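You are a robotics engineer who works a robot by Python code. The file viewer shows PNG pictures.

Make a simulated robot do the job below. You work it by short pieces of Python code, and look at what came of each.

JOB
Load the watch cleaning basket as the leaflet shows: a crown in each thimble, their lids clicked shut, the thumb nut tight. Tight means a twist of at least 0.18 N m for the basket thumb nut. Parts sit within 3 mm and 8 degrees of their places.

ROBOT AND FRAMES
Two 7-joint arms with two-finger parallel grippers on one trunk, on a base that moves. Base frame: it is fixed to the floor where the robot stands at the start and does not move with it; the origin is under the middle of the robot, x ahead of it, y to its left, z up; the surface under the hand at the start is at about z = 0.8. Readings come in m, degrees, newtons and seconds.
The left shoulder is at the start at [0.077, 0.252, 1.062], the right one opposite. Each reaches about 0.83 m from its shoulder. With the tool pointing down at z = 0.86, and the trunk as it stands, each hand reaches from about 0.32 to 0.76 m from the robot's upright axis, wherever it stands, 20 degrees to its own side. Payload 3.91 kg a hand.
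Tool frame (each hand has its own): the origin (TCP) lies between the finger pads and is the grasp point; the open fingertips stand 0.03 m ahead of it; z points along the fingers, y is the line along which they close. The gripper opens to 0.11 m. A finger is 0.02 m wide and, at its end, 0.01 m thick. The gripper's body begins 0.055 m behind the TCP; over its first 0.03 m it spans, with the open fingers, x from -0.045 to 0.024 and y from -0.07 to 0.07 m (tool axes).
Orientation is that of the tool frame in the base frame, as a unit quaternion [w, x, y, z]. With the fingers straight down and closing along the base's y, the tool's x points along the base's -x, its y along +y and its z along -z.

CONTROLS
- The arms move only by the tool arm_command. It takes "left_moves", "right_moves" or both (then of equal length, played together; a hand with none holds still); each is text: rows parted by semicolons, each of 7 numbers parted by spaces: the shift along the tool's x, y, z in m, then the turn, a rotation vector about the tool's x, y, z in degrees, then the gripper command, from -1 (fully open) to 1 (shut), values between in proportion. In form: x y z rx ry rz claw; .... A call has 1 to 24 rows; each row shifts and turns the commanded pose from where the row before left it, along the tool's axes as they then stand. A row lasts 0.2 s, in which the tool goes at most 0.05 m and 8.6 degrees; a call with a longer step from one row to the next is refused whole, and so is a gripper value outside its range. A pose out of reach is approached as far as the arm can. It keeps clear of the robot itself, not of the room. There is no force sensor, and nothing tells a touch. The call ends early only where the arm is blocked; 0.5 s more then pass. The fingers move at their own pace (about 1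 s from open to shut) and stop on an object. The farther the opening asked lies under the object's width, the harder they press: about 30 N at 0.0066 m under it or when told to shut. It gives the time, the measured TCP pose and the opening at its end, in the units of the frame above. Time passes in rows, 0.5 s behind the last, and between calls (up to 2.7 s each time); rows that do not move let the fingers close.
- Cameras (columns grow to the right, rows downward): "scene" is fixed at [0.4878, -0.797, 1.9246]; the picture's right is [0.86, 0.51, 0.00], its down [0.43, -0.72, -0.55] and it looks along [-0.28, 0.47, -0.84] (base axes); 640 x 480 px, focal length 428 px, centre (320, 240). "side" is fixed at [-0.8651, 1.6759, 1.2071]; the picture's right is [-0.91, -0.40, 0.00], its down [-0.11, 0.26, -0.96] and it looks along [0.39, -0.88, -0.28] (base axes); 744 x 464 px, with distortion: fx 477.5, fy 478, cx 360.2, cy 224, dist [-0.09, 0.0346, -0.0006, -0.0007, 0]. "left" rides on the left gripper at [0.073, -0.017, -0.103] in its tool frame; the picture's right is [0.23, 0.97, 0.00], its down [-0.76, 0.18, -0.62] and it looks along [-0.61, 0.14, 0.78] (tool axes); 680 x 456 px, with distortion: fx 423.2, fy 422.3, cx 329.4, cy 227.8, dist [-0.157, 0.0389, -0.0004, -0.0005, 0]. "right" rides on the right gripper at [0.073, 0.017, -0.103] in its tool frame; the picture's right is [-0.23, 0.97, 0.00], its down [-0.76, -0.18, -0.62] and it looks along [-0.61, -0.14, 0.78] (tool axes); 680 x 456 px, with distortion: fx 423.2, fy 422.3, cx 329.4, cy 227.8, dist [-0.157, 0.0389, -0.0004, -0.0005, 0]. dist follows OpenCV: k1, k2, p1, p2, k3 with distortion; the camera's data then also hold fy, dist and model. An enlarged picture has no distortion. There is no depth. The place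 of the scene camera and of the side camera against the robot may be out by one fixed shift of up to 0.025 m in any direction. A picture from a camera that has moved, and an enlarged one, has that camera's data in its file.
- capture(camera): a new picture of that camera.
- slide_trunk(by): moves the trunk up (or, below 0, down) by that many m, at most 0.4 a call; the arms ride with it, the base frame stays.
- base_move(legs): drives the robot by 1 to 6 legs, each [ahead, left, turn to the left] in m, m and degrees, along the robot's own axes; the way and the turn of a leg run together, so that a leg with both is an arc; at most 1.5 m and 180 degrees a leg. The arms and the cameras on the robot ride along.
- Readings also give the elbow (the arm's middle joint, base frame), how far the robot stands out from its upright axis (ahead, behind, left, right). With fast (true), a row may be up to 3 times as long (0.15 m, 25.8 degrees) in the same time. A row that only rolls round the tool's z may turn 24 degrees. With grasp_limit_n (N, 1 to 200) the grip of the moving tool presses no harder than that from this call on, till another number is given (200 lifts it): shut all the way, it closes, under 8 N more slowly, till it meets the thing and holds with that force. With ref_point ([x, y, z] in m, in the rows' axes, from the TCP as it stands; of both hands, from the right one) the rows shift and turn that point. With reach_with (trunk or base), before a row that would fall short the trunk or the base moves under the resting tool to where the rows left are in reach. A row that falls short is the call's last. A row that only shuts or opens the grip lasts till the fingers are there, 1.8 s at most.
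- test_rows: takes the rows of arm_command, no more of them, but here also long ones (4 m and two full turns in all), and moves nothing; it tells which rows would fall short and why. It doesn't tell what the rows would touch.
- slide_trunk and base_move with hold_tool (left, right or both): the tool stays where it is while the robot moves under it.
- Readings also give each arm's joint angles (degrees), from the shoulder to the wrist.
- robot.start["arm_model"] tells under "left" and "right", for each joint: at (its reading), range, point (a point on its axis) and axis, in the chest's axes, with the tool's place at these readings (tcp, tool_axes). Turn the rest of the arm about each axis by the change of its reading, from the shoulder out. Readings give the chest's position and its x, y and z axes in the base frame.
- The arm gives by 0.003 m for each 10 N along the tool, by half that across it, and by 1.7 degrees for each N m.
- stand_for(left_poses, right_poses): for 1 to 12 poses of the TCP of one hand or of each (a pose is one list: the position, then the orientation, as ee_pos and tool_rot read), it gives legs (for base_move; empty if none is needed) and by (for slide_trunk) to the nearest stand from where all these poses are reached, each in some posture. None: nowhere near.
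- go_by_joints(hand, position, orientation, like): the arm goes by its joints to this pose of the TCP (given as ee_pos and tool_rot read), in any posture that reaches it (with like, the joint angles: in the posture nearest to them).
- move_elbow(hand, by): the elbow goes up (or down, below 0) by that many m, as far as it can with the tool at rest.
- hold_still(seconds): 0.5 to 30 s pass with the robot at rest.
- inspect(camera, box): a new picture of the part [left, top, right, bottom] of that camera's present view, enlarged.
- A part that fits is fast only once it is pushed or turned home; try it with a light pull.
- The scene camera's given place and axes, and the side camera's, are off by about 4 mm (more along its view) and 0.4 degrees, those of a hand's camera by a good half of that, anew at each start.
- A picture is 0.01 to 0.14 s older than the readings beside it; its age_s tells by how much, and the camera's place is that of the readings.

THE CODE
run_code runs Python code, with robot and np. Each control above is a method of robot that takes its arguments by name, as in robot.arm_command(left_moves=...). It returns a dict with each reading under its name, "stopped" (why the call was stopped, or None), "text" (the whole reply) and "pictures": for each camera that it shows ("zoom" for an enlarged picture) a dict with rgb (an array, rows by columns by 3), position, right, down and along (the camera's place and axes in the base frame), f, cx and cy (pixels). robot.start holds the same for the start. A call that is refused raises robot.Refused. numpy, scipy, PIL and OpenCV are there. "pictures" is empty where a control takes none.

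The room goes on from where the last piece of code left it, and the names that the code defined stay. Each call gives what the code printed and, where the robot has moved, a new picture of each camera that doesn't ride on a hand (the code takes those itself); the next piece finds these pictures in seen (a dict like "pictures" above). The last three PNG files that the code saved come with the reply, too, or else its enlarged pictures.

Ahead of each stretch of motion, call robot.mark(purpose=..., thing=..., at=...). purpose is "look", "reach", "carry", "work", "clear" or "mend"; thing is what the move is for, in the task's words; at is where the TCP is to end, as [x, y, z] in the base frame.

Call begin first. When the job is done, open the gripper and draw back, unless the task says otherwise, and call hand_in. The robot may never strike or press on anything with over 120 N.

Request:
begin()

```text
The code runs in /workdir/runs/start0.
time_s: 0.0
left_ee_pos: [0.343, 0.1287, 1.0599]
left_tool_rot: [0.0, -0.001, 1.0, -0.001]
left_width: 0.1099
left_joint angles: [133.4, 33.6, -63.6, 125.4, -62.1, 109.8, -80.9]
left_elbow: [0.3601, 0.4164, 1.1325]
right_ee_pos: [0.3763, -0.2101, 1.0754]
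right_tool_rot: [0.0, 0.0, 1.0, 0.0]
right_width: 0.1101
right_joint angles: [133.2, 46.9, -62.3, 121.6, -62.8, 115.2, -97.2]
right_elbow: [0.3149, -0.4777, 1.1221]
trunk travel left (down, up): [-0.325, 0.189]
robot x, y, heading: [0.0027, -0.003, 0.1]
stands out: [0.431, 0.311, 0.487, 0.552]
chest position: [0.0602, -0.0001, 1.0735]
chest axes: [[0.8457, 0.0, -0.5337], [0.0, 1.0, 0.0], [0.5337, 0.0, 0.8457]]
at 0 s; pictures: scene, side
```

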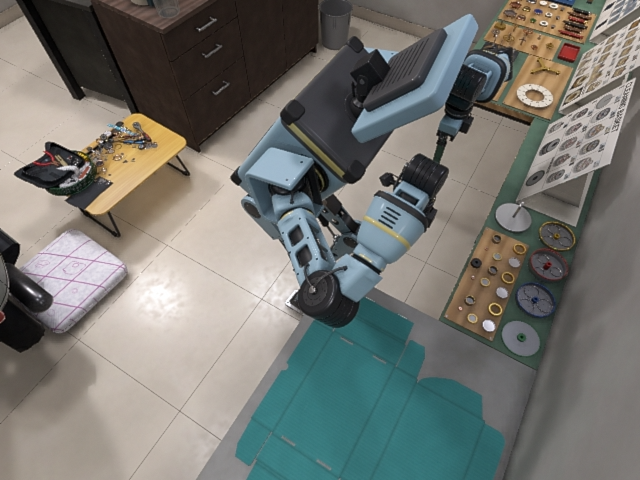

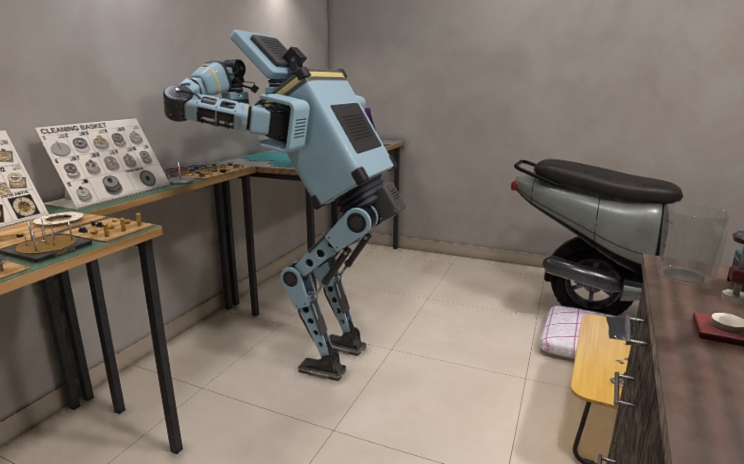

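```python
from PIL import Image
import cv2, json
def save(p,name):
    Image.fromarray(np.asarray(p['rgb']).astype(np.uint8)).save(name)
r=robot.inspect(camera='scene',box=[500,70,640,210]); save(r['pictures']['zoom'],'a.png')
print(r['text'])
r=robot.inspect(camera='scene',box=[435,190,595,370]); save(r['pictures']['zoom'],'b.png')
r=robot.inspect(camera='side',box=[30,110,180,215]); save(r['pictures']['zoom'],'c.png')
print({k:(v if k!='rgb' else v.shape) for k,v in r['pictures']['zoom'].items()})
print(robot.start.keys()); print(robot.start['arm_model'])
```

```text
3.43 times; it has an f, cx and cy of its own
{'position': array([-0.8651,  1.6759,  1.2071]), 'right': array([-0.9144, -0.4047,  0.    ]), 'down': array([-0.1131,  0.2554, -0.9602]), 'along': array([ 0.3886, -0.878 , -0.2793]), 'f': 2017.7, 'cx': 1482.7, 'cy': 499.9, 'age_s': 0.016, 'rgb': (462, 744, 3)}
dict_keys(['stopped', 'text', 'time_s', 'left_ee_pos', 'left_tool_rot', 'left_width', 'left_joint angles', 'left_elbow', 'right_ee_pos', 'right_tool_rot', 'right_width', 'right_joint angles', 'right_elbow', 'trunk travel left (down, up)', 'robot x, y, heading', 'stands out', 'chest position', 'chest axes', 'pictures', 'arm_model'])
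{'left': {'at': [133.45, 33.59, -63.64, 125.4, -62.13, 109.78, -80.9], 'range': [[-66.0, 170.0], [-23.0, 147.0], [-147.0, 147.0], [2.0, 144.0], [-164.0, 164.0], [-115.0, 115.0], [-172.0, 172.0]], 'point': [[0.02, 0.182, 0.0], [0.02, 0.252, 0.0], [0.0804, 0.3072, 0.0572], [0.2229, 0.4137, 0.2105], [0.2086, 0.323, 0.2566], [0.1447, 0.1289, 0.3002], [0.174, 0.1288, 0.2537]], 'axis': [[0.0, -1.0, 0.0], [-0.6877, 0.0, 0.726], [-0.6048, -0.5533, -0.5729], [0.7945, -0.3698, -0.4816], [0.3058, 0.9289, -0.2087], [0.8351, -0.1565, 0.5273], [-0.5337, 0.0015, 0.8457]], 'slides': [False, False, False, False, False, False, False], 'tcp': [0.2461, 0.1286, 0.1395], 'tool_axes': [[-0.8457, -0.0017, -0.5337], [-0.0007, 1.0, -0.0022], [0.5337, -0.0015, -0.8457]]}, 'right': {'at': [133.23, 46.94, -62.29, 121.62, -62.76, 115.16, -97.24], 'range': [[-66.0, 170.0], [-23.0, 147.0], [-147.0, 147.0], [2.0, 144.0], [-164.0, 164.0], [-115.0, 115.0], [-172.0, 172.0]], 'point': [[0.02, -0.182, 0.0], [0.02, -0.252, 0.0], [0.0697, -0.325, 0.0467], [0.1901, -0.477, 0.1791], [0.1924, -0.3979, 0.2447], [0.1651, -0.2104, 0.3325], [0.1945, -0.2104, 0.286]], 'axis': [[0.0, -1.0, 0.0], [0.685, 0.0, -0.7286], [0.4974, -0.7307, 0.4676], [-0.8539, -0.3174, 0.4123], [-0.1306, 0.8978, 0.4206], [-0.8387, 0.1262, -0.5298], [0.5341, 0.0002, -0.8454]], 'slides': [False, False, False, False, False, False, False], 'tcp': [0.2666, -0.2104, 0.1719], 'tool_axes': [[-0.8454, 0.0001, -0.5341], [0.0, 1.0, 0.0002], [0.5341, 0.0002, -0.8454]]}}
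at 0 s; pictures: a.png, b.png, c.png
```

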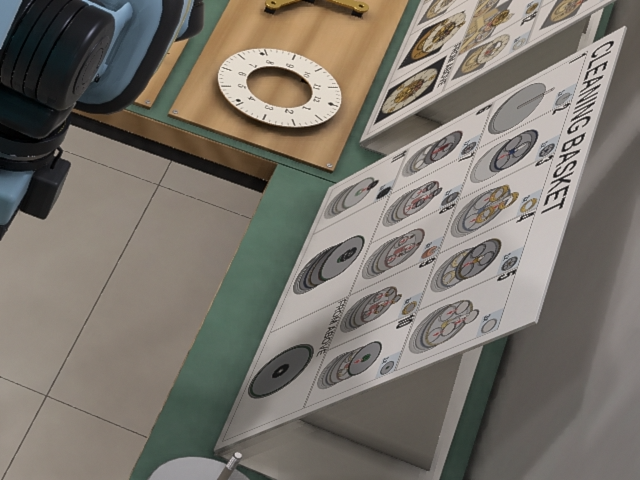

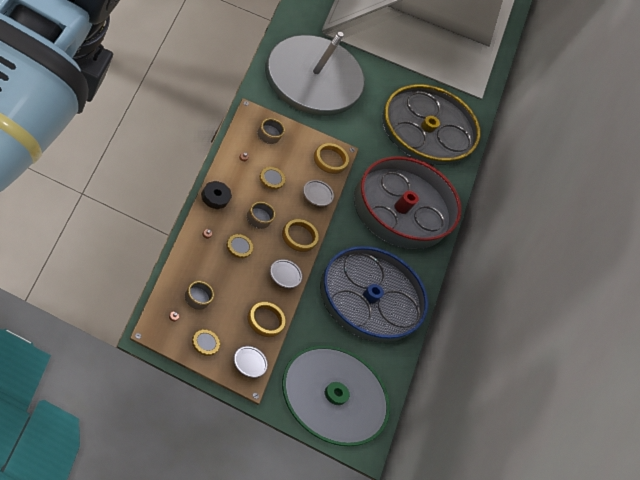

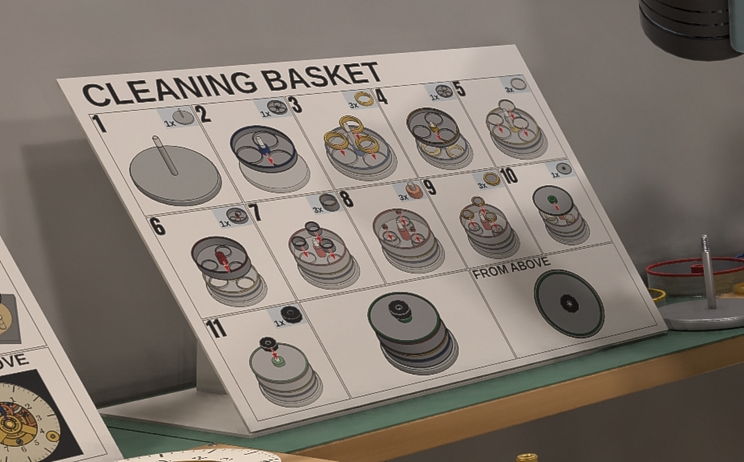

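```python
r=robot.inspect(camera='side',box=[45,125,115,170]); save(r['pictures']['zoom'],'a.png');print(r['text'])
r=robot.inspect(camera='side',box=[90,120,160,165]); save(r['pictures']['zoom'],'b.png')
r=robot.inspect(camera='side',box=[60,145,140,200]); save(r['pictures']['zoom'],'c.png')
```

```text
9.75 times; it has an f, cx and cy of its own
at 0 s; pictures: a.png, b.png, c.png
```

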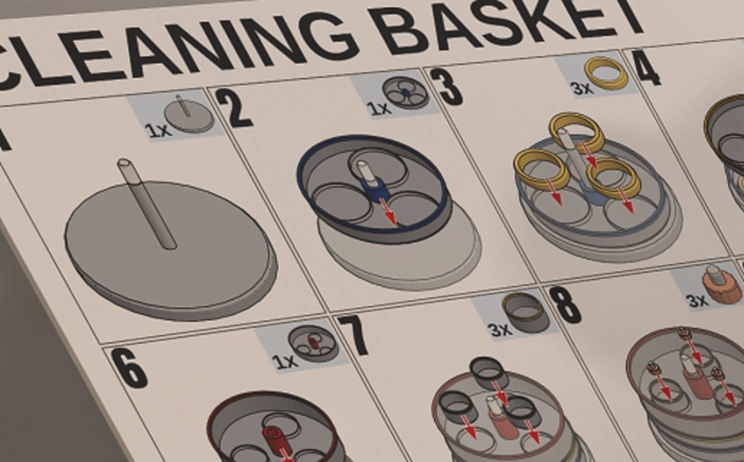

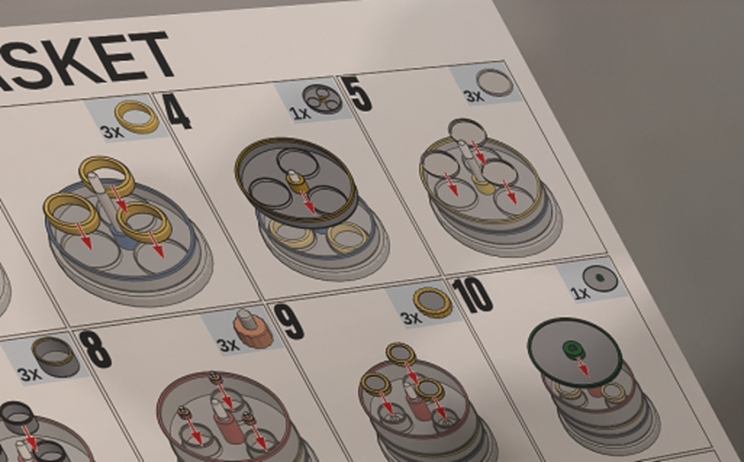

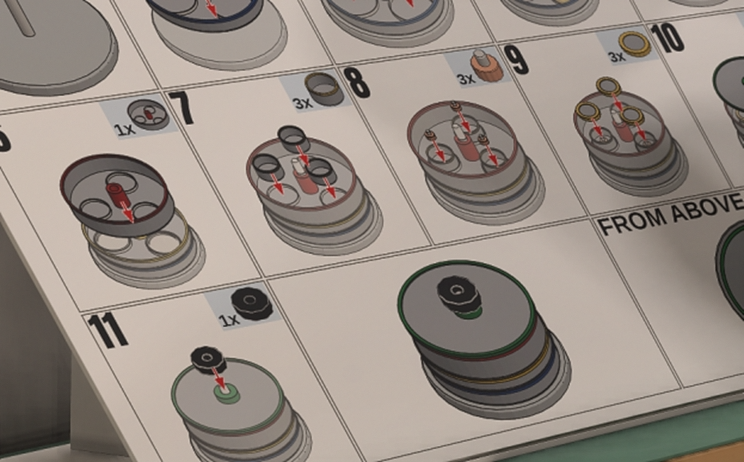

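```python
r=robot.capture(camera='left'); save(r['pictures']['left'],'a.png');print(r['text'])
print({k:(v if k!='rgb' else v.shape) for k,v in r['pictures']['left'].items()})
r=robot.capture(camera='right'); save(r['pictures']['right'],'b.png')
print({k:(v if k!='rgb' else v.shape) for k,v in r['pictures']['right'].items()})
```

```text
taken
{'position': array([0.2697, 0.1116, 1.1627]), 'right': array([-0.2294,  0.9734, -0.0028]), 'down': array([0.7609, 0.1812, 0.6232]), 'along': array([ 0.6071,  0.1408, -0.7821]), 'f': 423.2, 'cx': 329.4, 'cy': 227.8, 'fy': 422.3, 'dist': array([-0.157 ,  0.0389, -0.0004, -0.0005,  0.    ]), 'model': 'radial', 'age_s': 0.031, 'rgb': (456, 680, 3)}
{'position': array([ 0.3046, -0.1941,  1.1791]), 'right': array([ 2.272e-01,  9.738e-01, -8.000e-04]), 'down': array([ 0.7621, -0.1773,  0.6227]), 'along': array([ 0.6063, -0.142 , -0.7824]), 'f': 423.2, 'cx': 329.4, 'cy': 227.8, 'fy': 422.3, 'dist': array([-0.157 ,  0.0389, -0.0004, -0.0005,  0.    ]), 'model': 'radial', 'age_s': 0.036, 'rgb': (456, 680, 3)}
at 0 s; pictures: a.png, b.png
```

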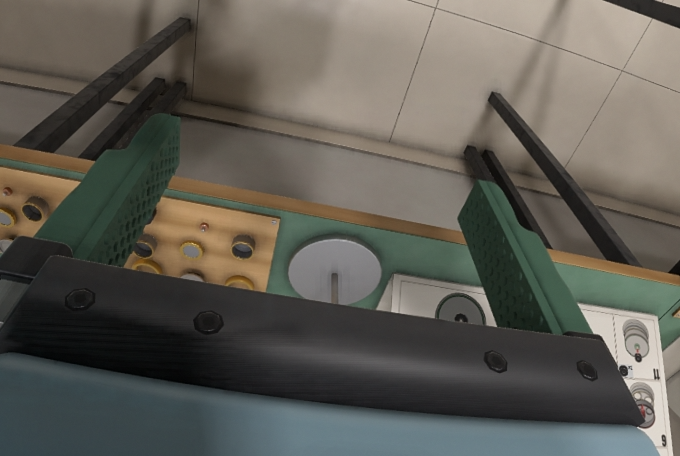

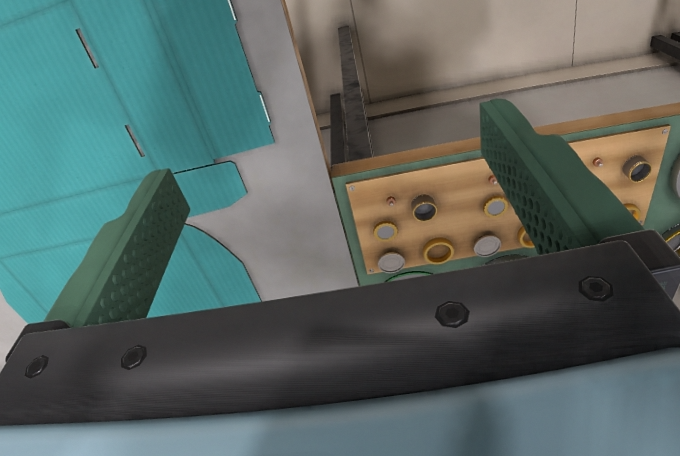

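```python
Z={}
def zoom(cam,box,name=None):
    r=robot.inspect(camera=cam,box=[int(b) for b in box]); p=r['pictures']['zoom']
    if name: save(p,name+'.png'); Z[name]=p
    return p
zoom('scene',[480,190,586,270],'s1');zoom('scene',[440,215,546,295],'s2');zoom('scene',[435,275,560,365],'s3')
```

```text
at 0 s; pictures: s1.png, s2.png, s3.png
```

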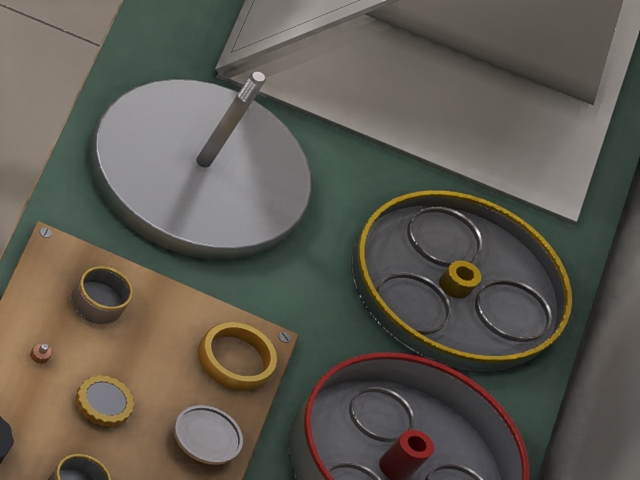

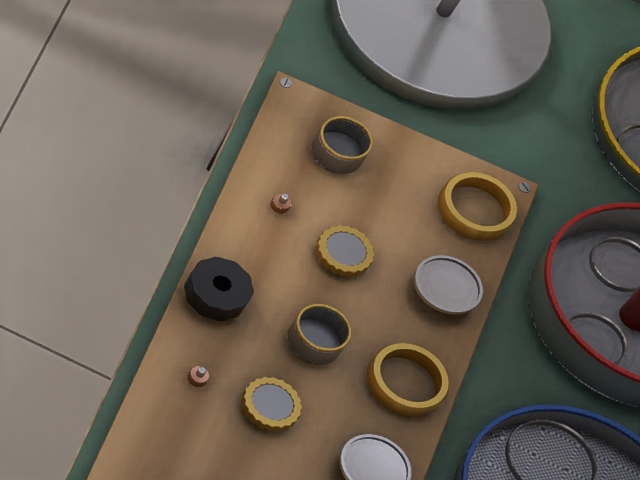

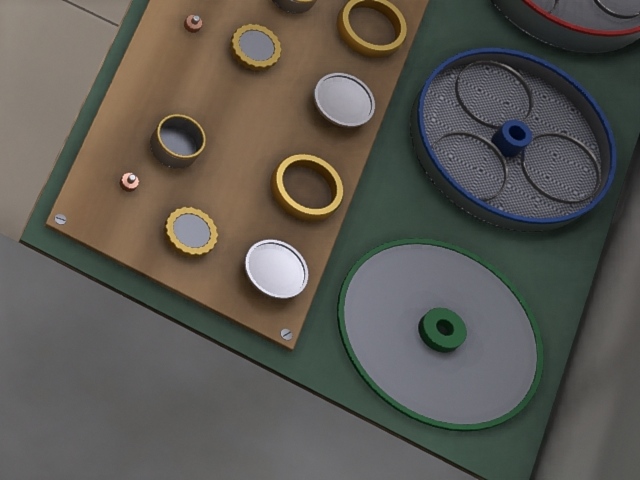

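```python
zoom('side',[150,145,260,200],'d1');zoom('left',[110,190,400,320],'l1');zoom('right',[330,140,560,300],'r1')
```

```text
at 0 s; pictures: d1.png, l1.png, r1.png
```

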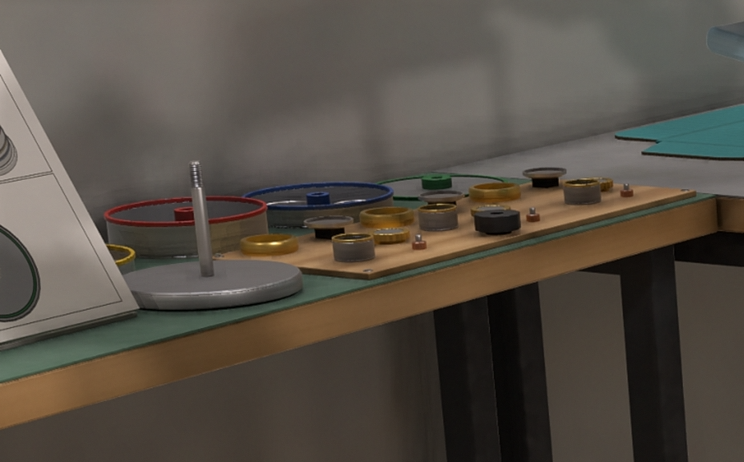

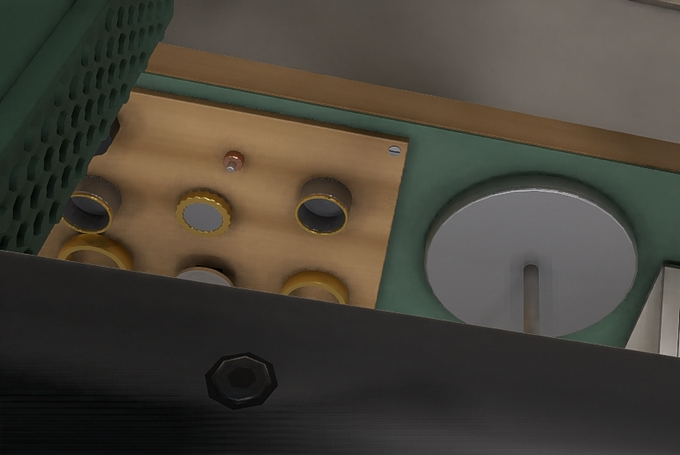

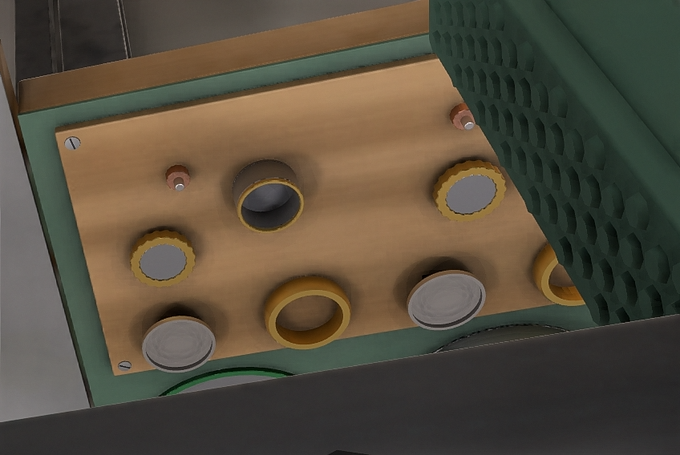

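```python
zoom('side',[160,163,206,195],'d2');zoom('side',[192,165,230,190],'d3');zoom('side',[215,162,258,188],'d4')
```

```text
at 0 s; pictures: d2.png, d3.png, d4.png
```

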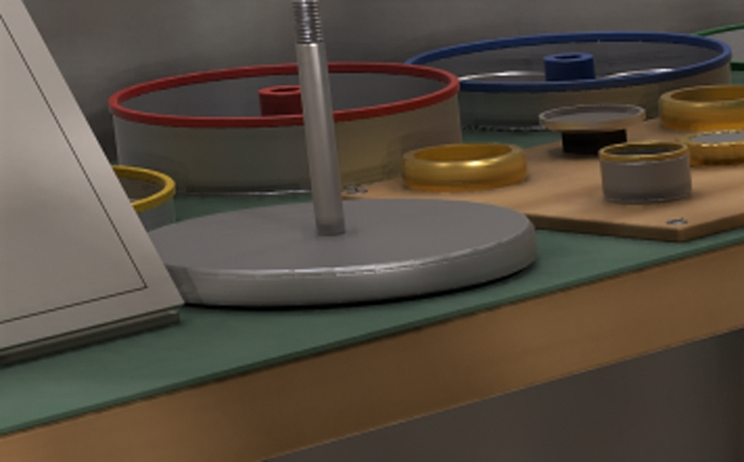

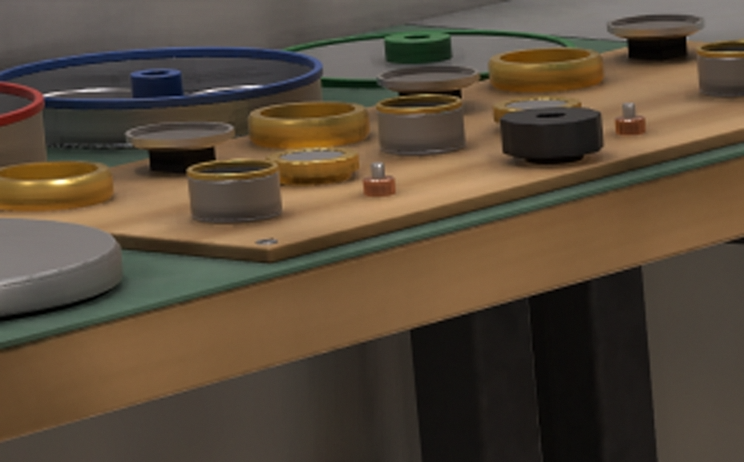

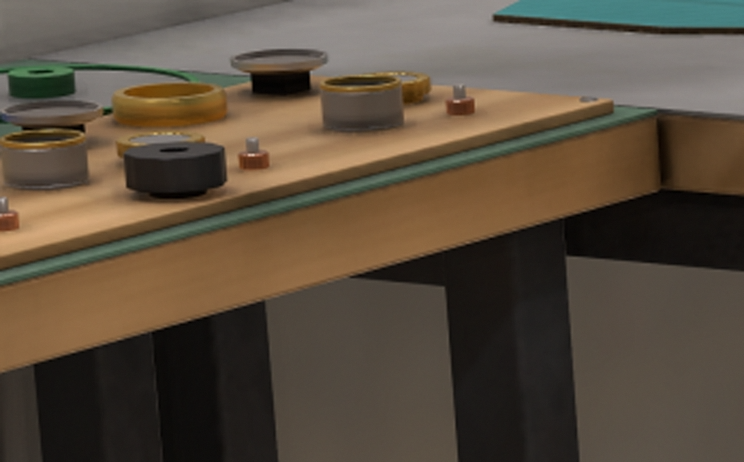

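```python
from scipy.spatial.transform import Rotation as Rot
from scipy.optimize import least_squares
from scipy import ndimage as ndi
np.set_printoptions(precision=4,suppress=True,linewidth=160)
def camR(p):
    M=np.array([p['right'],p['down'],p['along']],float).T
    u,s,vt=np.linalg.svd(M); return u@vt
def ray(p,uv):
    uv=np.atleast_2d(np.array(uv,float))
    fy=p.get('fy',p['f'])
    if 'dist' in p and p['dist'] is not None:
        K=np.array([[p['f'],0,p['cx']],[0,fy,p['cy']],[0,0,1]])
        n=cv2.undistortPointsIter(uv.reshape(-1,1,2),K,np.array(p['dist'],float),None,None,(3,50,1e-9)).reshape(-1,2)
    else: n=(uv-[p['cx'],p['cy']])/[p['f'],fy]
    d=np.c_[n,np.ones(len(n))]@camR(p).T
    return d/np.linalg.norm(d,axis=1)[:,None]
def proj(p,X):
    X=np.atleast_2d(np.array(X,float)); c=(X-p['position'])@camR(p)
    x=c[:,0]/c[:,2];y=c[:,1]/c[:,2]
    if 'dist' in p and p['dist'] is not None:
        k1,k2,p1,p2,k3=p['dist']; r2=x*x+y*y; s=1+k1*r2+k2*r2**2+k3*r2**3
        x,y=x*s+2*p1*x*y+p2*(r2+2*x*x), y*s+p1*(r2+2*y*y)+2*p2*x*y
    return np.c_[x*p['f']+p['cx'],y*p.get('fy',p['f'])+p['cy']]
def onz(p,uv,z):
    d=ray(p,uv); o=np.array(p['position']); t=(z-o[2])/d[:,2]
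    X=o+d*t[:,None]; return X[0] if len(X)==1 else X
def tri(obs):
    A=np.zeros((3,3));b=np.zeros(3)
    L=[]
    for p,uv in obs:
        d=ray(p,uv)[0];o=np.array(p['position']);M=np.eye(3)-np.outer(d,d);A+=M;b+=M@o;L.append((M,o))
    X=np.linalg.solve(A,b); return X,np.array([np.linalg.norm(M@(X-o)) for M,o in L])
zoom('right',[570,110,680,215],'r2');zoom('left',[170,195,290,295],'l2');zoom('left',[0,165,100,245],'l3')
for k in Z: print(k,{kk:v for kk,v in Z[k].items() if kk!='rgb'},Z[k]['rgb'].shape)
```

```text
s1 {'position': array([ 0.4878, -0.797 ,  1.9246]), 'right': array([0.8609, 0.5088, 0.    ]), 'down': array([ 0.4264, -0.7214, -0.5456]), 'along': array([-0.2776,  0.4697, -0.838 ]), 'f': 2565.2, 'cx': -958.0, 'cy': 300.0, 'age_s': 0.028} (480, 640, 3)
s2 {'position': array([ 0.4878, -0.797 ,  1.9246]), 'right': array([0.8609, 0.5088, 0.    ]), 'down': array([ 0.4264, -0.7214, -0.5456]), 'along': array([-0.2776,  0.4697, -0.838 ]), 'f': 2565.2, 'cx': -718.0, 'cy': 150.0, 'age_s': 0.028} (480, 640, 3)
s3 {'position': array([ 0.4878, -0.797 ,  1.9246]), 'right': array([0.8609, 0.5088, 0.    ]), 'down': array([ 0.4264, -0.7214, -0.5456]), 'along': array([-0.2776,  0.4697, -0.838 ]), 'f': 2189.0, 'cx': -588.8, 'cy': -169.6, 'age_s': 0.028} (480, 640, 3)
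d1 {'position': array([-0.8651,  1.6759,  1.2071]), 'right': array([-0.9144, -0.4047,  0.    ]), 'down': array([-0.1131,  0.2554, -0.9602]), 'along': array([ 0.3886, -0.878 , -0.2793]), 'f': 3133.7, 'cx': 1404.0, 'cy': 573.1, 'age_s': 0.016} (462, 744, 3)
l1 {'position': array([0.2697, 0.1116, 1.1627]), 'right': array([-0.2294,  0.9734, -0.0028]), 'down': array([0.7609, 0.1812, 0.6232]), 'along': array([ 0.6071,  0.1408, -0.7821]), 'f': 951.9, 'cx': 519.0, 'cy': 162.7, 'age_s': 0.031} (455, 680, 3)
r1 {'position': array([ 0.3046, -0.1941,  1.1791]), 'right': array([ 0.2272,  0.9738, -0.0008]), 'down': array([ 0.7621, -0.1773,  0.6227]), 'along': array([ 0.6063, -0.142 , -0.7824]), 'f': 1137.2, 'cx': 11.3, 'cy': 249.9, 'age_s': 0.036} (455, 680, 3)
d2 {'position': array([-0.8651,  1.6759,  1.2071]), 'right': array([-0.9144, -0.4047,  0.    ]), 'down': array([-0.1131,  0.2554, -0.9602]), 'along': array([ 0.3886, -0.878 , -0.2793]), 'f': 6754.8, 'cx': 2910.5, 'cy': 874.6, 'age_s': 0.016} (462, 744, 3)
d3 {'position': array([-0.8651,  1.6759,  1.2071]), 'right': array([-0.9144, -0.4047,  0.    ]), 'down': array([-0.1131,  0.2554, -0.9602]), 'along': array([ 0.3886, -0.878 , -0.2793]), 'f': 6904.8, 'cx': 2549.4, 'cy': 908.7, 'age_s': 0.016} (462, 744, 3)
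d4 {'position': array([-0.8651,  1.6759,  1.2071]), 'right': array([-0.9144, -0.4047,  0.    ]), 'down': array([-0.1131,  0.2554, -0.9602]), 'along': array([ 0.3886, -0.878 , -0.2793]), 'f': 6904.8, 'cx': 2172.9, 'cy': 943.4, 'age_s': 0.016} (462, 744, 3)
r2 {'position': array([ 0.3046, -0.1941,  1.1791]), 'right': array([ 0.2272,  0.9738, -0.0008]), 'down': array([ 0.7621, -0.1773,  0.6227]), 'along': array([ 0.6063, -0.142 , -0.7824]), 'f': 1604.8, 'cx': -880.0, 'cy': 506.5, 'age_s': 0.036} (455, 680, 3)
l2 {'position': array([0.2697, 0.1116, 1.1627]), 'right': array([-0.2294,  0.9734, -0.0028]), 'down': array([0.7609, 0.1812, 0.6232]), 'along': array([ 0.6071,  0.1408, -0.7821]), 'f': 1876.1, 'cx': 790.2, 'cy': 148.7, 'age_s': 0.031} (455, 680, 3)
l3 {'position': array([0.2697, 0.1116, 1.1627]), 'right': array([-0.2294,  0.9734, -0.0028]), 'down': array([0.7609, 0.1812, 0.6232]), 'along': array([ 0.6071,  0.1408, -0.7821]), 'f': 2171.3, 'cx': 1892.0, 'cy': 356.8, 'age_s': 0.031} (455, 680, 3)
at 0 s; pictures: r2.png, l2.png, l3.png
```

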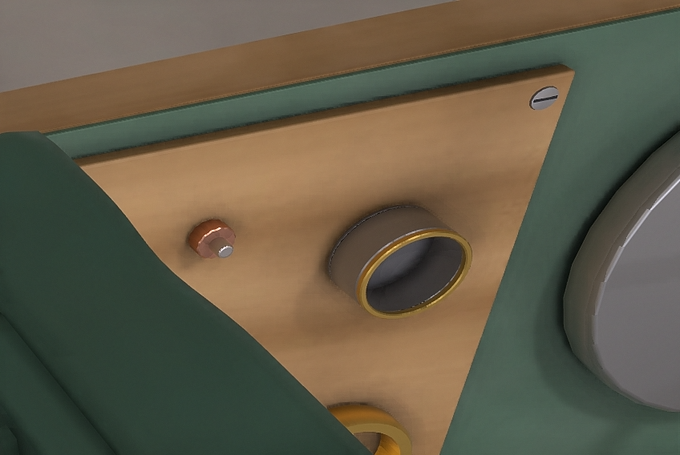

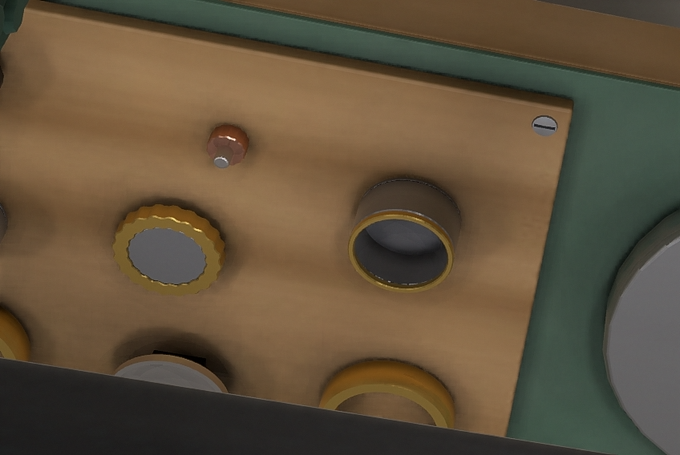

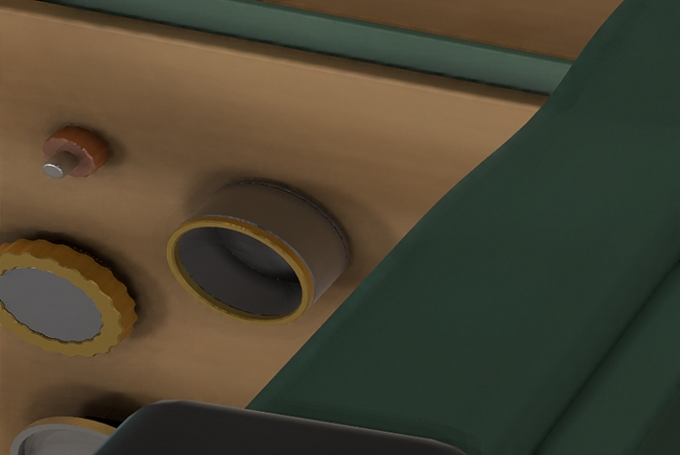

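```python
obs={
'scrA':[('r2',(544,98)),('l2',(544.5,125.5)),('s2',(286,82)),('s1',(46,232)),('d3',(266,241))],
'cr1':[('r2',(226,251)),('l2',(221,161.5)),('s2',(284.5,197)),('d3',(378,163))],
'cr3':[('r1',(179,187)),('s3',(132.5,177.5)),('d4',(459,85))],
'cr2':[('r1',(467,125)),('s2',(201.5,371)),('d4',(253,139))],
'scrB':[('r1',(72,143.5)),('s3',(60.5,219)),('d4',(589,99))],
'scrC':[('r1',(124.5,366)),('s3',(286,334))],
'scrD':[('s1',(285,337)),('s2',(524,187)),('d2',(355,189))],
'ptip':[('s1',(258,77)),('d1',(195,162))],
'pbase':[('s1',(204,160)),('d2',(330,232)),('l1',(531,269))],
'th1':[('r2',(416,273)),('l2',(401,252)),('s2',(345.5,138)),('d3',(233,169))],
'th3':[('r1',(271,204)),('s3',(181,135)),('d4',(361,82))],
}
for k,o in obs.items():
    print(k,*tri([(Z[n],uv) for n,uv in o]))
    h=[(Z[n],uv) for n,uv in o if n[0] in 'lr']
    if len(h)>1: print('   hands',*tri(h))
    h=[(Z[n],uv) for n,uv in o if n[0] in 'sd']
    if len(set(n[0] for n,uv in o if n[0] in 'sd'))>1: print('   fixed',*tri(h))
print(onz(Z['l3'],(52,170),0.81),onz(Z['r1'],(179,187),0.81))
```

```text
scrA [0.5497 0.1173 0.8214] [0.0162 0.0068 0.006  0.006  0.0104]
   hands [0.5547 0.1163 0.8002] [0.0026 0.0026]
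   fixed [0.5526 0.1196 0.8288] [0.0013 0.0013 0.0026]
cr1 [0.5707 0.0426 0.8291] [0.0142 0.0066 0.0063 0.0122]
   hands [0.5775 0.0416 0.8082] [0.0025 0.0025]
   fixed [0.5749 0.0446 0.8382] [0.0023 0.0023]
cr3 [ 0.5715 -0.1832  0.8347] [0.0135 0.0039 0.0097]
   fixed [ 0.5764 -0.1811  0.8394] [0.0027 0.0027]
cr2 [ 0.569  -0.0748  0.8332] [0.0146 0.0049 0.01  ]
   fixed [ 0.5729 -0.0709  0.8385] [0.0026 0.0026]
scrB [ 0.5473 -0.2203  0.8268] [0.0124 0.0035 0.0091]
   fixed [ 0.5525 -0.2188  0.8308] [0.0027 0.0027]
scrC [ 0.6722 -0.2205  0.8137] [0.0086 0.0086]
scrD [0.6776 0.1191 0.8286] [0.0015 0.0019 0.0035]
   fixed [0.6776 0.1191 0.8286] [0.0015 0.0019 0.0035]
ptip [0.6093 0.201  0.9068] [0.0018 0.0018]
   fixed [0.6093 0.201  0.9068] [0.0018 0.0018]
pbase [0.6056 0.1995 0.8309] [0.004 0.008 0.012]
   fixed [0.6092 0.2014 0.8356] [0.0019 0.0019]
th1 [0.5855 0.088  0.8334] [0.0143 0.0065 0.0071 0.0125]
   hands [0.5913 0.0875 0.8141] [0.0025 0.0025]
   fixed [0.5895 0.0907 0.8428] [0.0022 0.0022]
th3 [ 0.5848 -0.1497  0.8391] [0.0144 0.0045 0.0101]
   fixed [ 0.5897 -0.1471  0.8445] [0.0026 0.0026]
[ 0.5812 -0.1845  0.81  ] [ 0.5746 -0.189   0.81  ]
at 0 s; pictures: none, as the robot has not moved
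```

```python
obs['cr3'].append(('l3',(52,170)))
obs['th3'].append(('l3',(241,270)))
def adj(p,dp,dr):
    q=dict(p); R=Rot.from_rotvec(dr).as_matrix()@camR(p)
    q['position']=np.array(p['position'])+dp; q['right'],q['down'],q['along']=R.T; return q
names=list(obs)
X0=np.array([tri([(Z[n],uv) for n,uv in obs[k]])[0] for k in names])
def cams(v):
    sh=v[:3]; c={}
    for i,a in enumerate('sdlr'):
        w=v[3+6*i:9+6*i]; c[a]=(w[:3]+(sh if a in 'sd' else 0),w[3:])
    return c
def res(v):
    c=cams(v); X=v[27:].reshape(-1,3); R=[]
    for k,x in zip(names,X):
        for n,uv in obs[k]:
            R+=list((proj(adj(Z[n],*c[n[0]]),x)[0]-uv)/1.5)
    R+=list(v[:3]/0.02)
    for i,a in enumerate('sdlr'):
        w=v[3+6*i:9+6*i]; s=1 if a in 'sd' else 0.55
        R+=list(w[:3]/(0.003*s))+list(w[3:]/(np.radians(0.3)*s))
    zz=[X[names.index(k),2] for k in ['scrA','scrB','scrC','scrD']]
    R+=list((np.array(zz)-np.mean(zz))/0.0002)
    zz=[X[names.index(k),2] for k in ['cr1','cr2','cr3']]
    R+=list((np.array(zz)-np.mean(zz))/0.0002)
    return np.array(R)
s=least_squares(res,np.r_[np.zeros(27),X0.ravel()],x_scale=0.001)
C0=cams(s.x); print(s.x[:3],s.cost)
for a in C0: print(a,C0[a][0],np.degrees(C0[a][1]))
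for k,x in zip(names,s.x[27:].reshape(-1,3)): print(k,x)
print(np.round(res(s.x),1))
```

```text
[ 0.0023 -0.0053 -0.0167] 9.134690423491035
s [ 0.0023 -0.0059 -0.017 ] [-0.1988 -0.069   0.1534]
d [ 0.0023 -0.0049 -0.0168] [ 0.2553  0.1496 -0.1238]
l [-0.0028 -0.0013  0.0011] [-0.1316  0.1017 -0.1509]
r [ 0.0027  0.0013 -0.0009] [-0.0184 -0.1201  0.0292]
scrA [0.5533 0.1138 0.8024]
cr1 [0.5751 0.0392 0.8112]
cr3 [ 0.5771 -0.1875  0.8112]
cr2 [ 0.5732 -0.0771  0.8111]
scrB [ 0.5531 -0.2255  0.8024]
scrC [ 0.6783 -0.2257  0.8024]
scrD [0.6787 0.1135 0.8024]
ptip [0.6094 0.1951 0.8808]
pbase [0.6093 0.1951 0.8092]
th1 [0.5895 0.085  0.8163]
th3 [ 0.59   -0.1533  0.8163]
[ 0.2 -0.  -0.   0.  -0.   0.3 -0.   0.3  0.  -0.1 -0.4 -0.3 -0.1 -0.3  0.3 -0.6 -0.5  0.3  0.3  0.   0.1  0.1 -0.1  0.1 -0.2 -0.1  0.2  0.2  0.2 -0.1  0.3
 -0.4  0.3  0.   0.1  0.3  0.3 -0.1  0.1 -0.1 -0.1  0.2 -0.1 -0.1  0.5 -0.1  0.2  0.2 -0.3  0.1 -0.3 -0.2 -0.3  0.4  0.2  0.1  0.4  0.6 -0.5  0.1  0.3 -0.3
 -0.  -0.5 -0.2 -0.4  0.5  0.4 -0.5 -0.   0.   0.5 -0.2  0.1  0.1 -0.3 -0.8 -0.  -0.2 -0.1 -0.7 -0.2  0.5  0.   0.2 -0.   0.9  0.5 -0.4 -1.7 -0.8  0.6 -0.8
  0.6 -0.9  1.7  0.8 -0.6 -0.1 -0.7  0.2 -0.  -0.   0.   0.   0.3 -0.2 -0. ]
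at 0 s; pictures: none, as the robot has not moved
```

```python
A={k:adj(Z[k],*C0[k[0]]) for k in Z}
def zoomA(cam,box,name):
    p=zoom(cam,box,name); a={'scene':'s','side':'d','left':'l','right':'r'}[cam]
    A[name]=adj(p,*C0[a]); return A[name]
def circ(c,r,n=90,a0=0,a1=360):
    t=np.radians(np.linspace(a0,a1,n,endpoint=False)); return np.c_[c[0]+r*np.cos(t),c[1]+r*np.sin(t),np.full(n,c[2])]
def draw(p,items,name,scale=1,crop=None):
    im=np.ascontiguousarray(np.asarray(p['rgb']).astype(np.uint8))
    if scale!=1: im=cv2.resize(im,None,fx=scale,fy=scale,interpolation=cv2.INTER_CUBIC)
    for it in items:
        X,col=it if isinstance(it,tuple) else (it,(255,0,255))
        uv=(proj(p,X)+0.5)*scale-0.5
        for u in uv:
            if np.all(np.abs(u)<1e4): cv2.circle(im,(int(round(u[0]*16)),int(round(u[1]*16))),10,col,-1,cv2.LINE_AA,4)
    if crop is not None: im=im[int(crop[1]*scale):int(crop[3]*scale),int(crop[0]*scale):int(crop[2]*scale)]
    Image.fromarray(im).save(name+'.png'); return im
def cen2(o):
    X,e=tri([(A[n],uv) for n,uv in o]); return X,e
for k,o in {
 'bluehub':[('s3',(516.5,132.5)),('d3',(156,73))],
 'greenhub':[('s3',(445,327.5)),('d3',(418,36))],
 'redhub':[('s1',(417,443.5)),('d2',(283,90))],
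 'nut':[('s2',(222,283.5)),('d4',(175,150))],
 'ring1':[('s1',(239,352)),('d2',(465,154))],
 'dish1':[('s1',(210,434)),('d2',(591,116))],
 'dish3':[('s3',(277,268)),('d4',(279,58)),('r1',(179,345))],
 'ring3':[('s3',(308.5,185)),('d4',(170,91)),('r1',(307,318))],
 'lid1':[('s2',(346.5,248)),('d3',(315,156)),('l2',(167,256))],
 }.items(): print(k,*cen2(o))
zoomA('scene',[510,235,590,320],'s4');zoomA('scene',[490,275,570,365],'s5')
```

```text
bluehub [ 0.7474 -0.0561  0.8124] [0.0004 0.0004]
greenhub [ 0.7476 -0.1818  0.8057] [0.0004 0.0004]
redhub [0.7479 0.0696 0.8213] [0.0002 0.0002]
nut [ 0.5647 -0.029   0.8158] [0.0002 0.0002]
ring1 [0.6599 0.0862 0.8102] [0.0002 0.0002]
dish1 [0.661  0.0297 0.8129] [0.0005 0.0005]
dish3 [ 0.6604 -0.1992  0.8132] [0.0005 0.0003 0.0002]
ring3 [ 0.6601 -0.1428  0.8103] [0.0003 0.0001 0.0003]
lid1 [0.6111 0.0266 0.8091] [0.0005 0.0008 0.0003]
at 0 s; pictures: s4.png, s5.png
```

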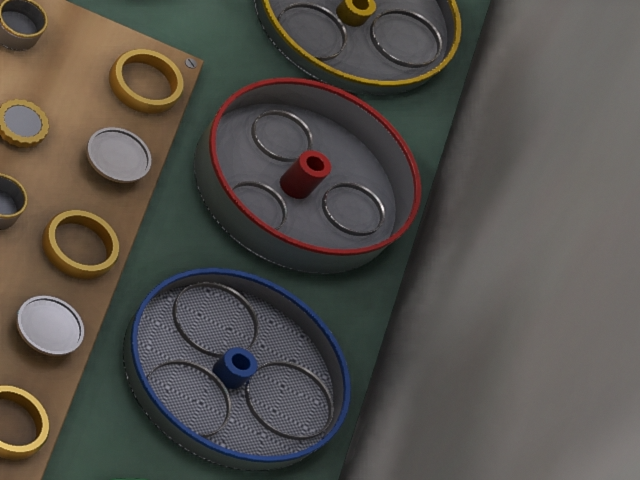

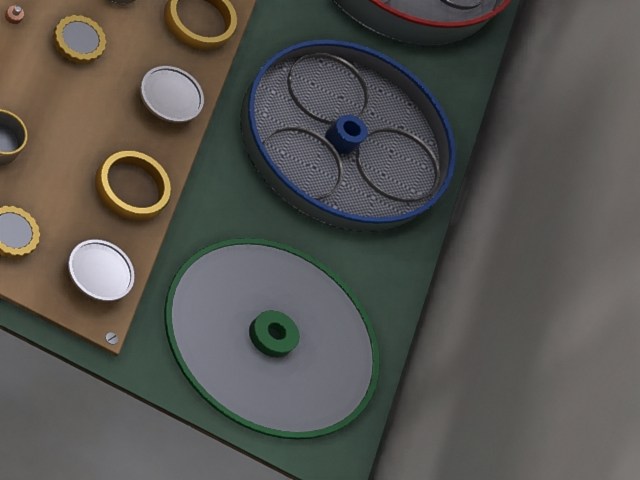

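```python
def feat(p,kind):
    im=np.asarray(p['rgb']).astype(float); r,g,b=im[...,0],im[...,1],im[...,2]; s=r+g+b+30
    f={'gray':lambda:(r+g+b)/3,'blue':lambda:(b-r)/s*300,'red':lambda:(r-g)/s*300,'yel':lambda:(r-b)/s*300,'green':lambda:(g-r)/s*300,
       'gold':lambda:(g-b)/s*300,'sat':lambda:(im.max(2)-im.min(2))/s*300}[kind]()
    return ndi.gaussian_filter(f,0.8)
def edgepts(p,F,c,r,mode,w,a0=0,a1=360,n=120,thr=0):
    # mode: +1 rising outward, -1 falling outward, 0 any, 'r' ridge, 'v' valley
    X=circ(c,r,n,a0,a1);uv=proj(p,X);uo=proj(p,circ(c,r*1.01,n,a0,a1))
    u2=proj(p,circ(c,r,n,a0+0.5,a1+0.5));t=u2-uv;t/=np.linalg.norm(t,axis=1)[:,None]
    nn=np.c_[t[:,1],-t[:,0]];nn*=np.sign(np.sum(nn*(uo-uv),1))[:,None]
    s=np.arange(-w,w+0.01,0.25);P=uv[:,None,:]+s[None,:,None]*nn[:,None,:]
    H,W=F.shape; ok=(P[...,0].min(1)>1)&(P[...,0].max(1)<W-2)&(P[...,1].min(1)>1)&(P[...,1].max(1)<H-2)
    V=ndi.map_coordinates(F,[P[...,1],P[...,0]],order=3,mode='nearest')
    if mode=='r': G=V-V.min(1,keepdims=True)
    elif mode=='v': G=V.max(1,keepdims=True)-V
    else:
        G=np.gradient(V,axis=1)*4; G=np.abs(G) if mode==0 else G*mode
    i=G.argmax(1); g=G.max(1); ok&=(i>0)&(i<len(s)-1)&(g>thr)
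    return P[np.arange(n),i][ok]
def cres(p,pts,c,r):
    X=np.atleast_2d(onz(p,pts,c[2])); d=X[:,:2]-c[:2]; a=np.arctan2(d[:,1],d[:,0])
    Q=lambda a:proj(p,np.c_[c[0]+r*np.cos(a),c[1]+r*np.sin(a),np.full(len(a),c[2])])
    u=Q(a);t=Q(a+0.01)-u;t/=np.linalg.norm(t,axis=1)[:,None]
    return (pts-u)[:,0]*t[:,1]-(pts-u)[:,1]*t[:,0]
def fitc(views,c,r,kind,mode,w=(6,3,2),free='xyr',arc=(0,360),thr=0,show=True):
    views=views if isinstance(views,list) else [views]
    v=np.r_[c,r].astype(float); idx=['xyzr'.index(a) for a in free]; Fs=[feat(p,kind) for p in views]
    arcs=arc if isinstance(arc,list) else [arc]
    for ww in w:
        E=[np.vstack([edgepts(p,F,v[:3],v[3],mode,ww,*a,thr=thr) for a in arcs]) for p,F in zip(views,Fs)]
        def f(x):
            u=v.copy();u[idx]=x
            return np.concatenate([cres(p,e,u[:3],u[3]) for p,e in zip(views,E) if len(e)>1])
        s=least_squares(f,v[idx],loss='cauchy',f_scale=0.5,x_scale=1e-4);v[idx]=s.x
    if show: print('   fit',np.round(v*1000,2),'n',len(s.fun),'med %.2f'%np.median(np.abs(s.fun)))
    return v
zoomA('side',[165,163,225,195],'d5')
print('blue rim');bl=fitc([A['s5'],A['s4']],[0.7474,-0.0561,0.8135],0.056,'blue','r',w=(14,6,4),free='xyzr')
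print('red rim');rd=fitc([A['s4']],[0.7479,0.0696,0.823],0.056,'red','r',w=(14,6,4))
print('yel rim');print(onz(A['s1'],(465,272),0.809));ye=fitc([A['s1']],onz(A['s1'],(465,272),0.809),0.056,'yel','r',w=(14,6,4))
print('green');gr=fitc([A['s5']],[0.7476,-0.1818,0.80],0.056,'green','r',w=(14,6,4))
draw(A['d5'],[circ(bl,bl[3]),circ(rd,rd[3]),circ(ye,ye[3]),circ(gr,gr[3])],'a',2)
draw(A['s4'],[circ(bl,bl[3]),circ(rd,rd[3]),circ(ye,ye[3]),circ(gr,gr[3])],'b',2);
```

```text
blue rim
   fit [ 712.46 -158.27  960.73   44.01] n 240 med 0.24
red rim
   fit [747.01  66.91 823.    50.8 ] n 120 med 0.25
yel rim
[0.7458 0.1943 0.809 ]
   fit [745.43 191.68 809.    50.82] n 120 med 0.26
green
   fit [ 747.22 -182.65  800.     51.44] n 120 med 0.26
at 0 s; pictures: d5.png, a.png, b.png
```

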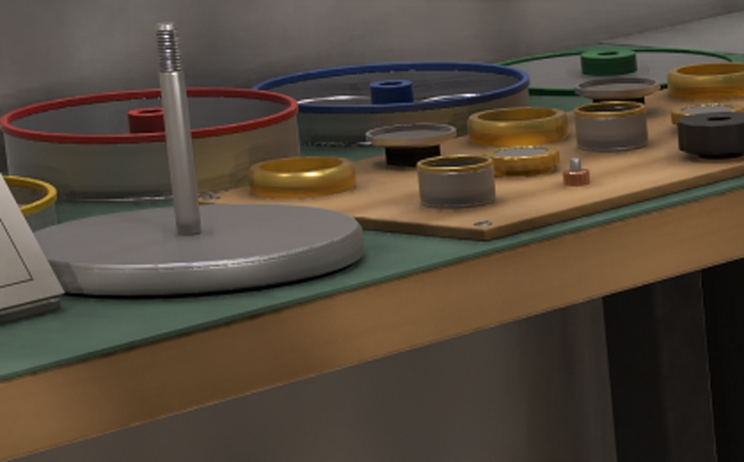

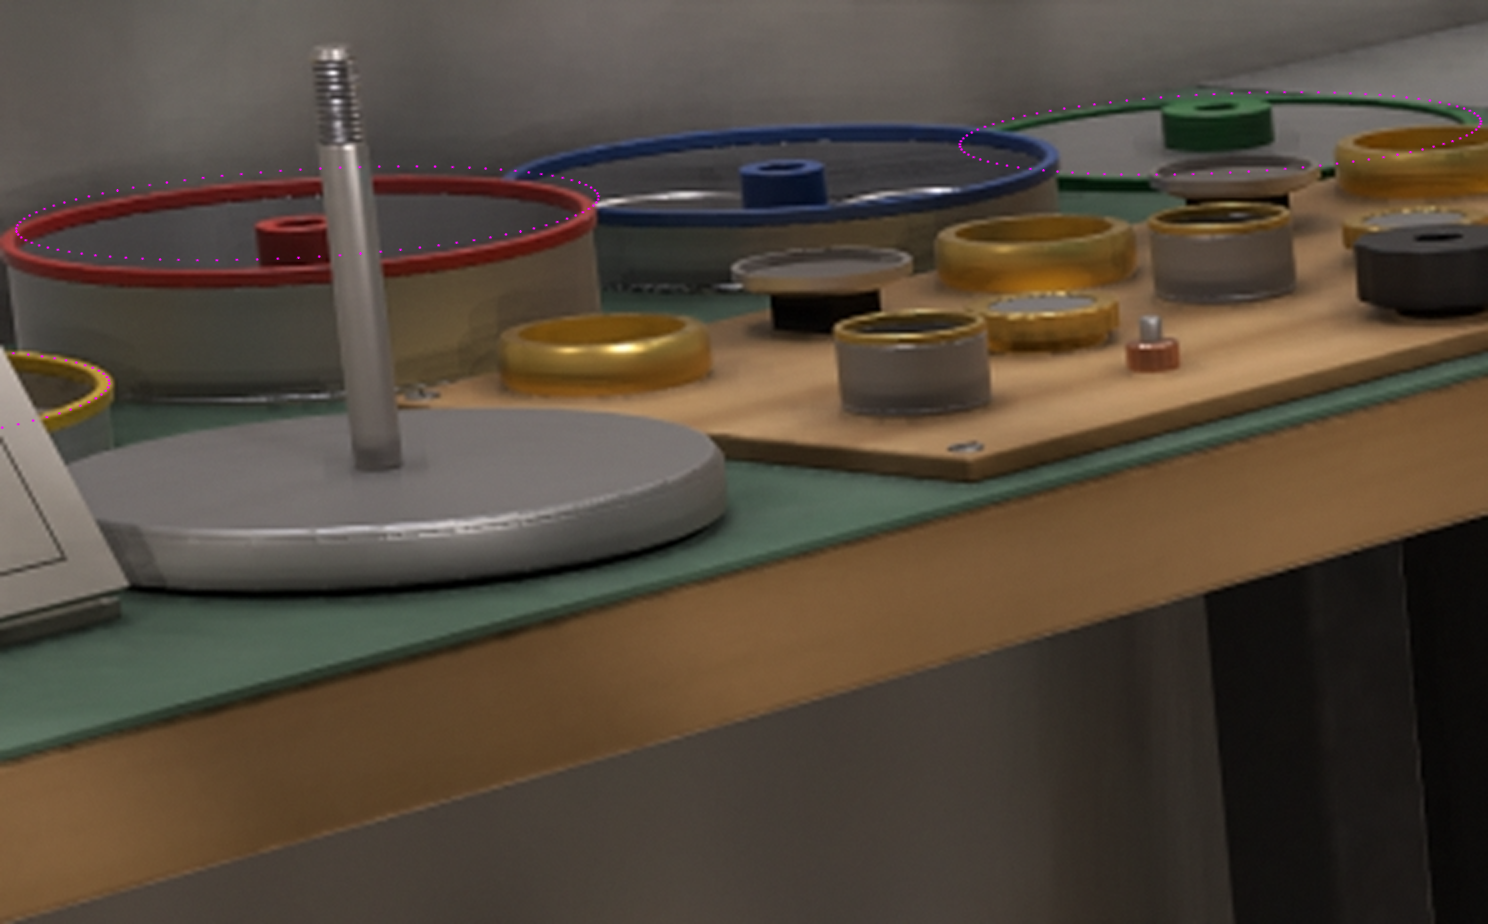

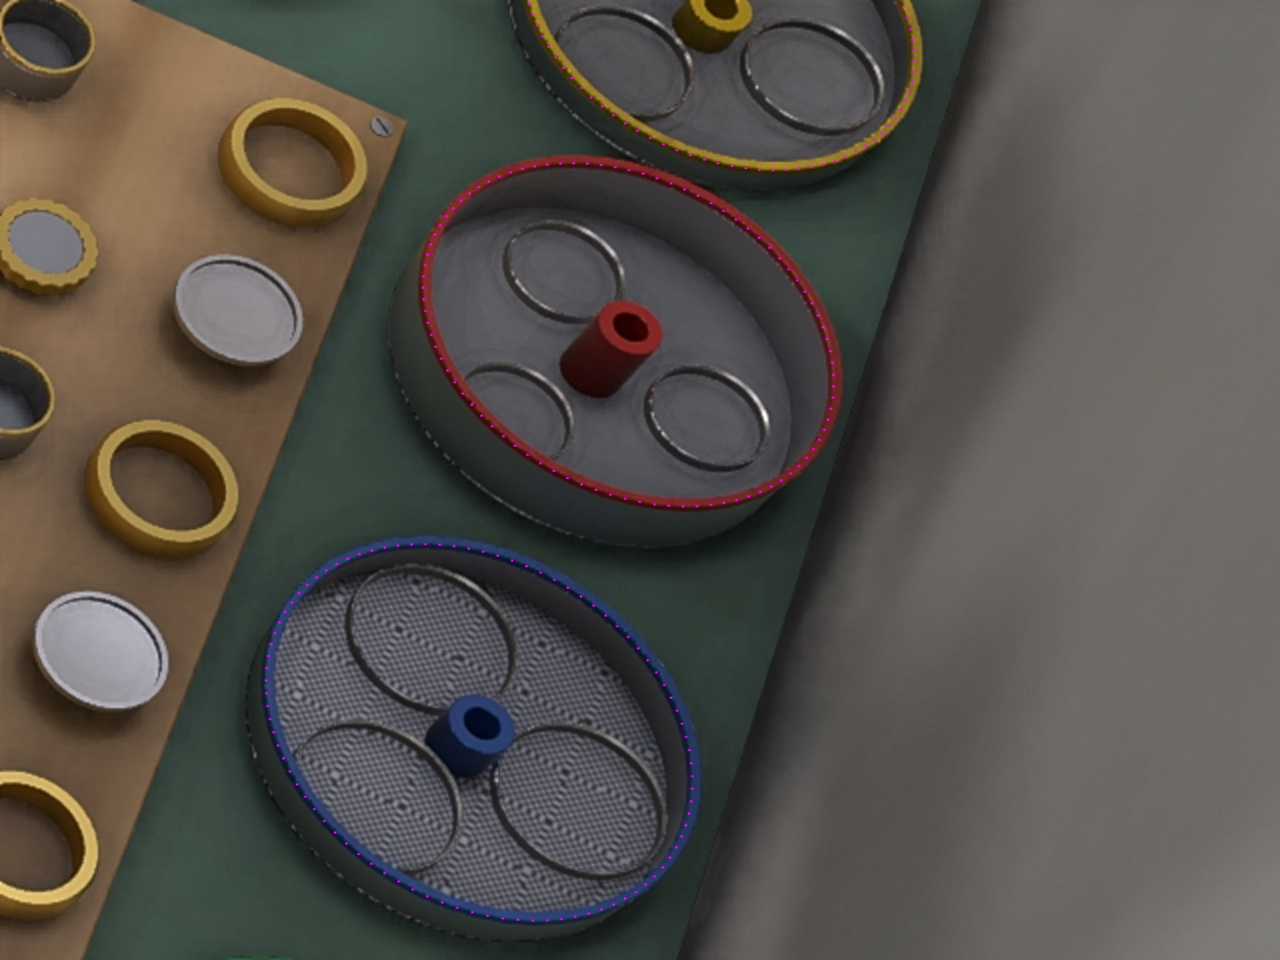

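```python
print('blue rim');bl=fitc([A['s4'],A['d5']],[0.7474,-0.0561,0.812],0.051,'blue','r',w=(6,4,4),free='xyzr',thr=15)
print('red rim');rd=fitc([A['s4'],A['d5']],[0.7479,0.0696,0.821],0.051,'red','r',w=(6,4,4),free='xyzr',thr=15)
print('green');gr=fitc([A['s5'],A['d5']],[0.7476,-0.1818,0.799],0.0514,'green','r',w=(6,4,4),free='xyzr',thr=15)
print('yel');ye=fitc([A['s1']],[0.7454,0.1917,0.809],0.051,'yel','r',w=(6,4,4),free='xyr',thr=15)
# vertical extents from side view
def zat(p,uv,xy):
    d=ray(p,uv)[0];o=p['position'];t=((np.array(xy)-o[:2])@d[:2])/(d[:2]@d[:2]);return (o+t*d)[2]
def near(xy,r,p):
    d=p['position'][:2]-np.array(xy[:2]);return np.array(xy[:2])+r*d/np.linalg.norm(d)
P=(0.6093,0.1951)
print('post tip',zat(A['d5'],(166,24),P),'thread start',zat(A['d5'],(171,71),P),'base top',zat(A['d5'],(189,232),P))
d=np.linalg.norm(A['d5']['position']-[0.6093,0.1951,0.85])*(ray(A['d5'],(178,150))[0]@camR(A['d5'])[:,2])/A['d5']['f']
print('mm/px',d*1000,'post dia',24*d,'thread',20*d)
print('base bottom',zat(A['d5'],(187,294),near(P,0.054,A['d5'])),'red bottom',zat(A['d5'],(150,199),near(rd,0.051,A['d5'])))
print('base');bs=fitc([A['s1']],[0.6093,0.1951,0.8085],0.054,'gray',0,w=(6,4,3),free='xyr')
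zoomA('scene',[530,210,585,260],'s6');zoomA('scene',[515,240,580,290],'s7');zoomA('scene',[505,275,570,325],'s8')
```

```text
blue rim
   fit [747.6  -56.37 811.07  50.93] n 222 med 0.48
red rim
   fit [747.57  69.17 820.12  50.87] n 227 med 0.27
green
   fit [ 747.59 -181.72  798.33   51.51] n 194 med 0.28
yel
   fit [745.41 191.67 809.    50.82] n 120 med 0.26
post tip 0.8809886576788604 thread start 0.8648825938416311 base top 0.8091157378189446
mm/px 0.34239378586275343 post dia 0.008217450860706082 thread 0.0068478757172550685
base bottom 0.7980426464646021 red bottom 0.797357613537669
base
   fit [609.14 194.97 808.5   54.83] n 118 med 0.24
at 0 s; pictures: s6.png, s7.png, s8.png
```

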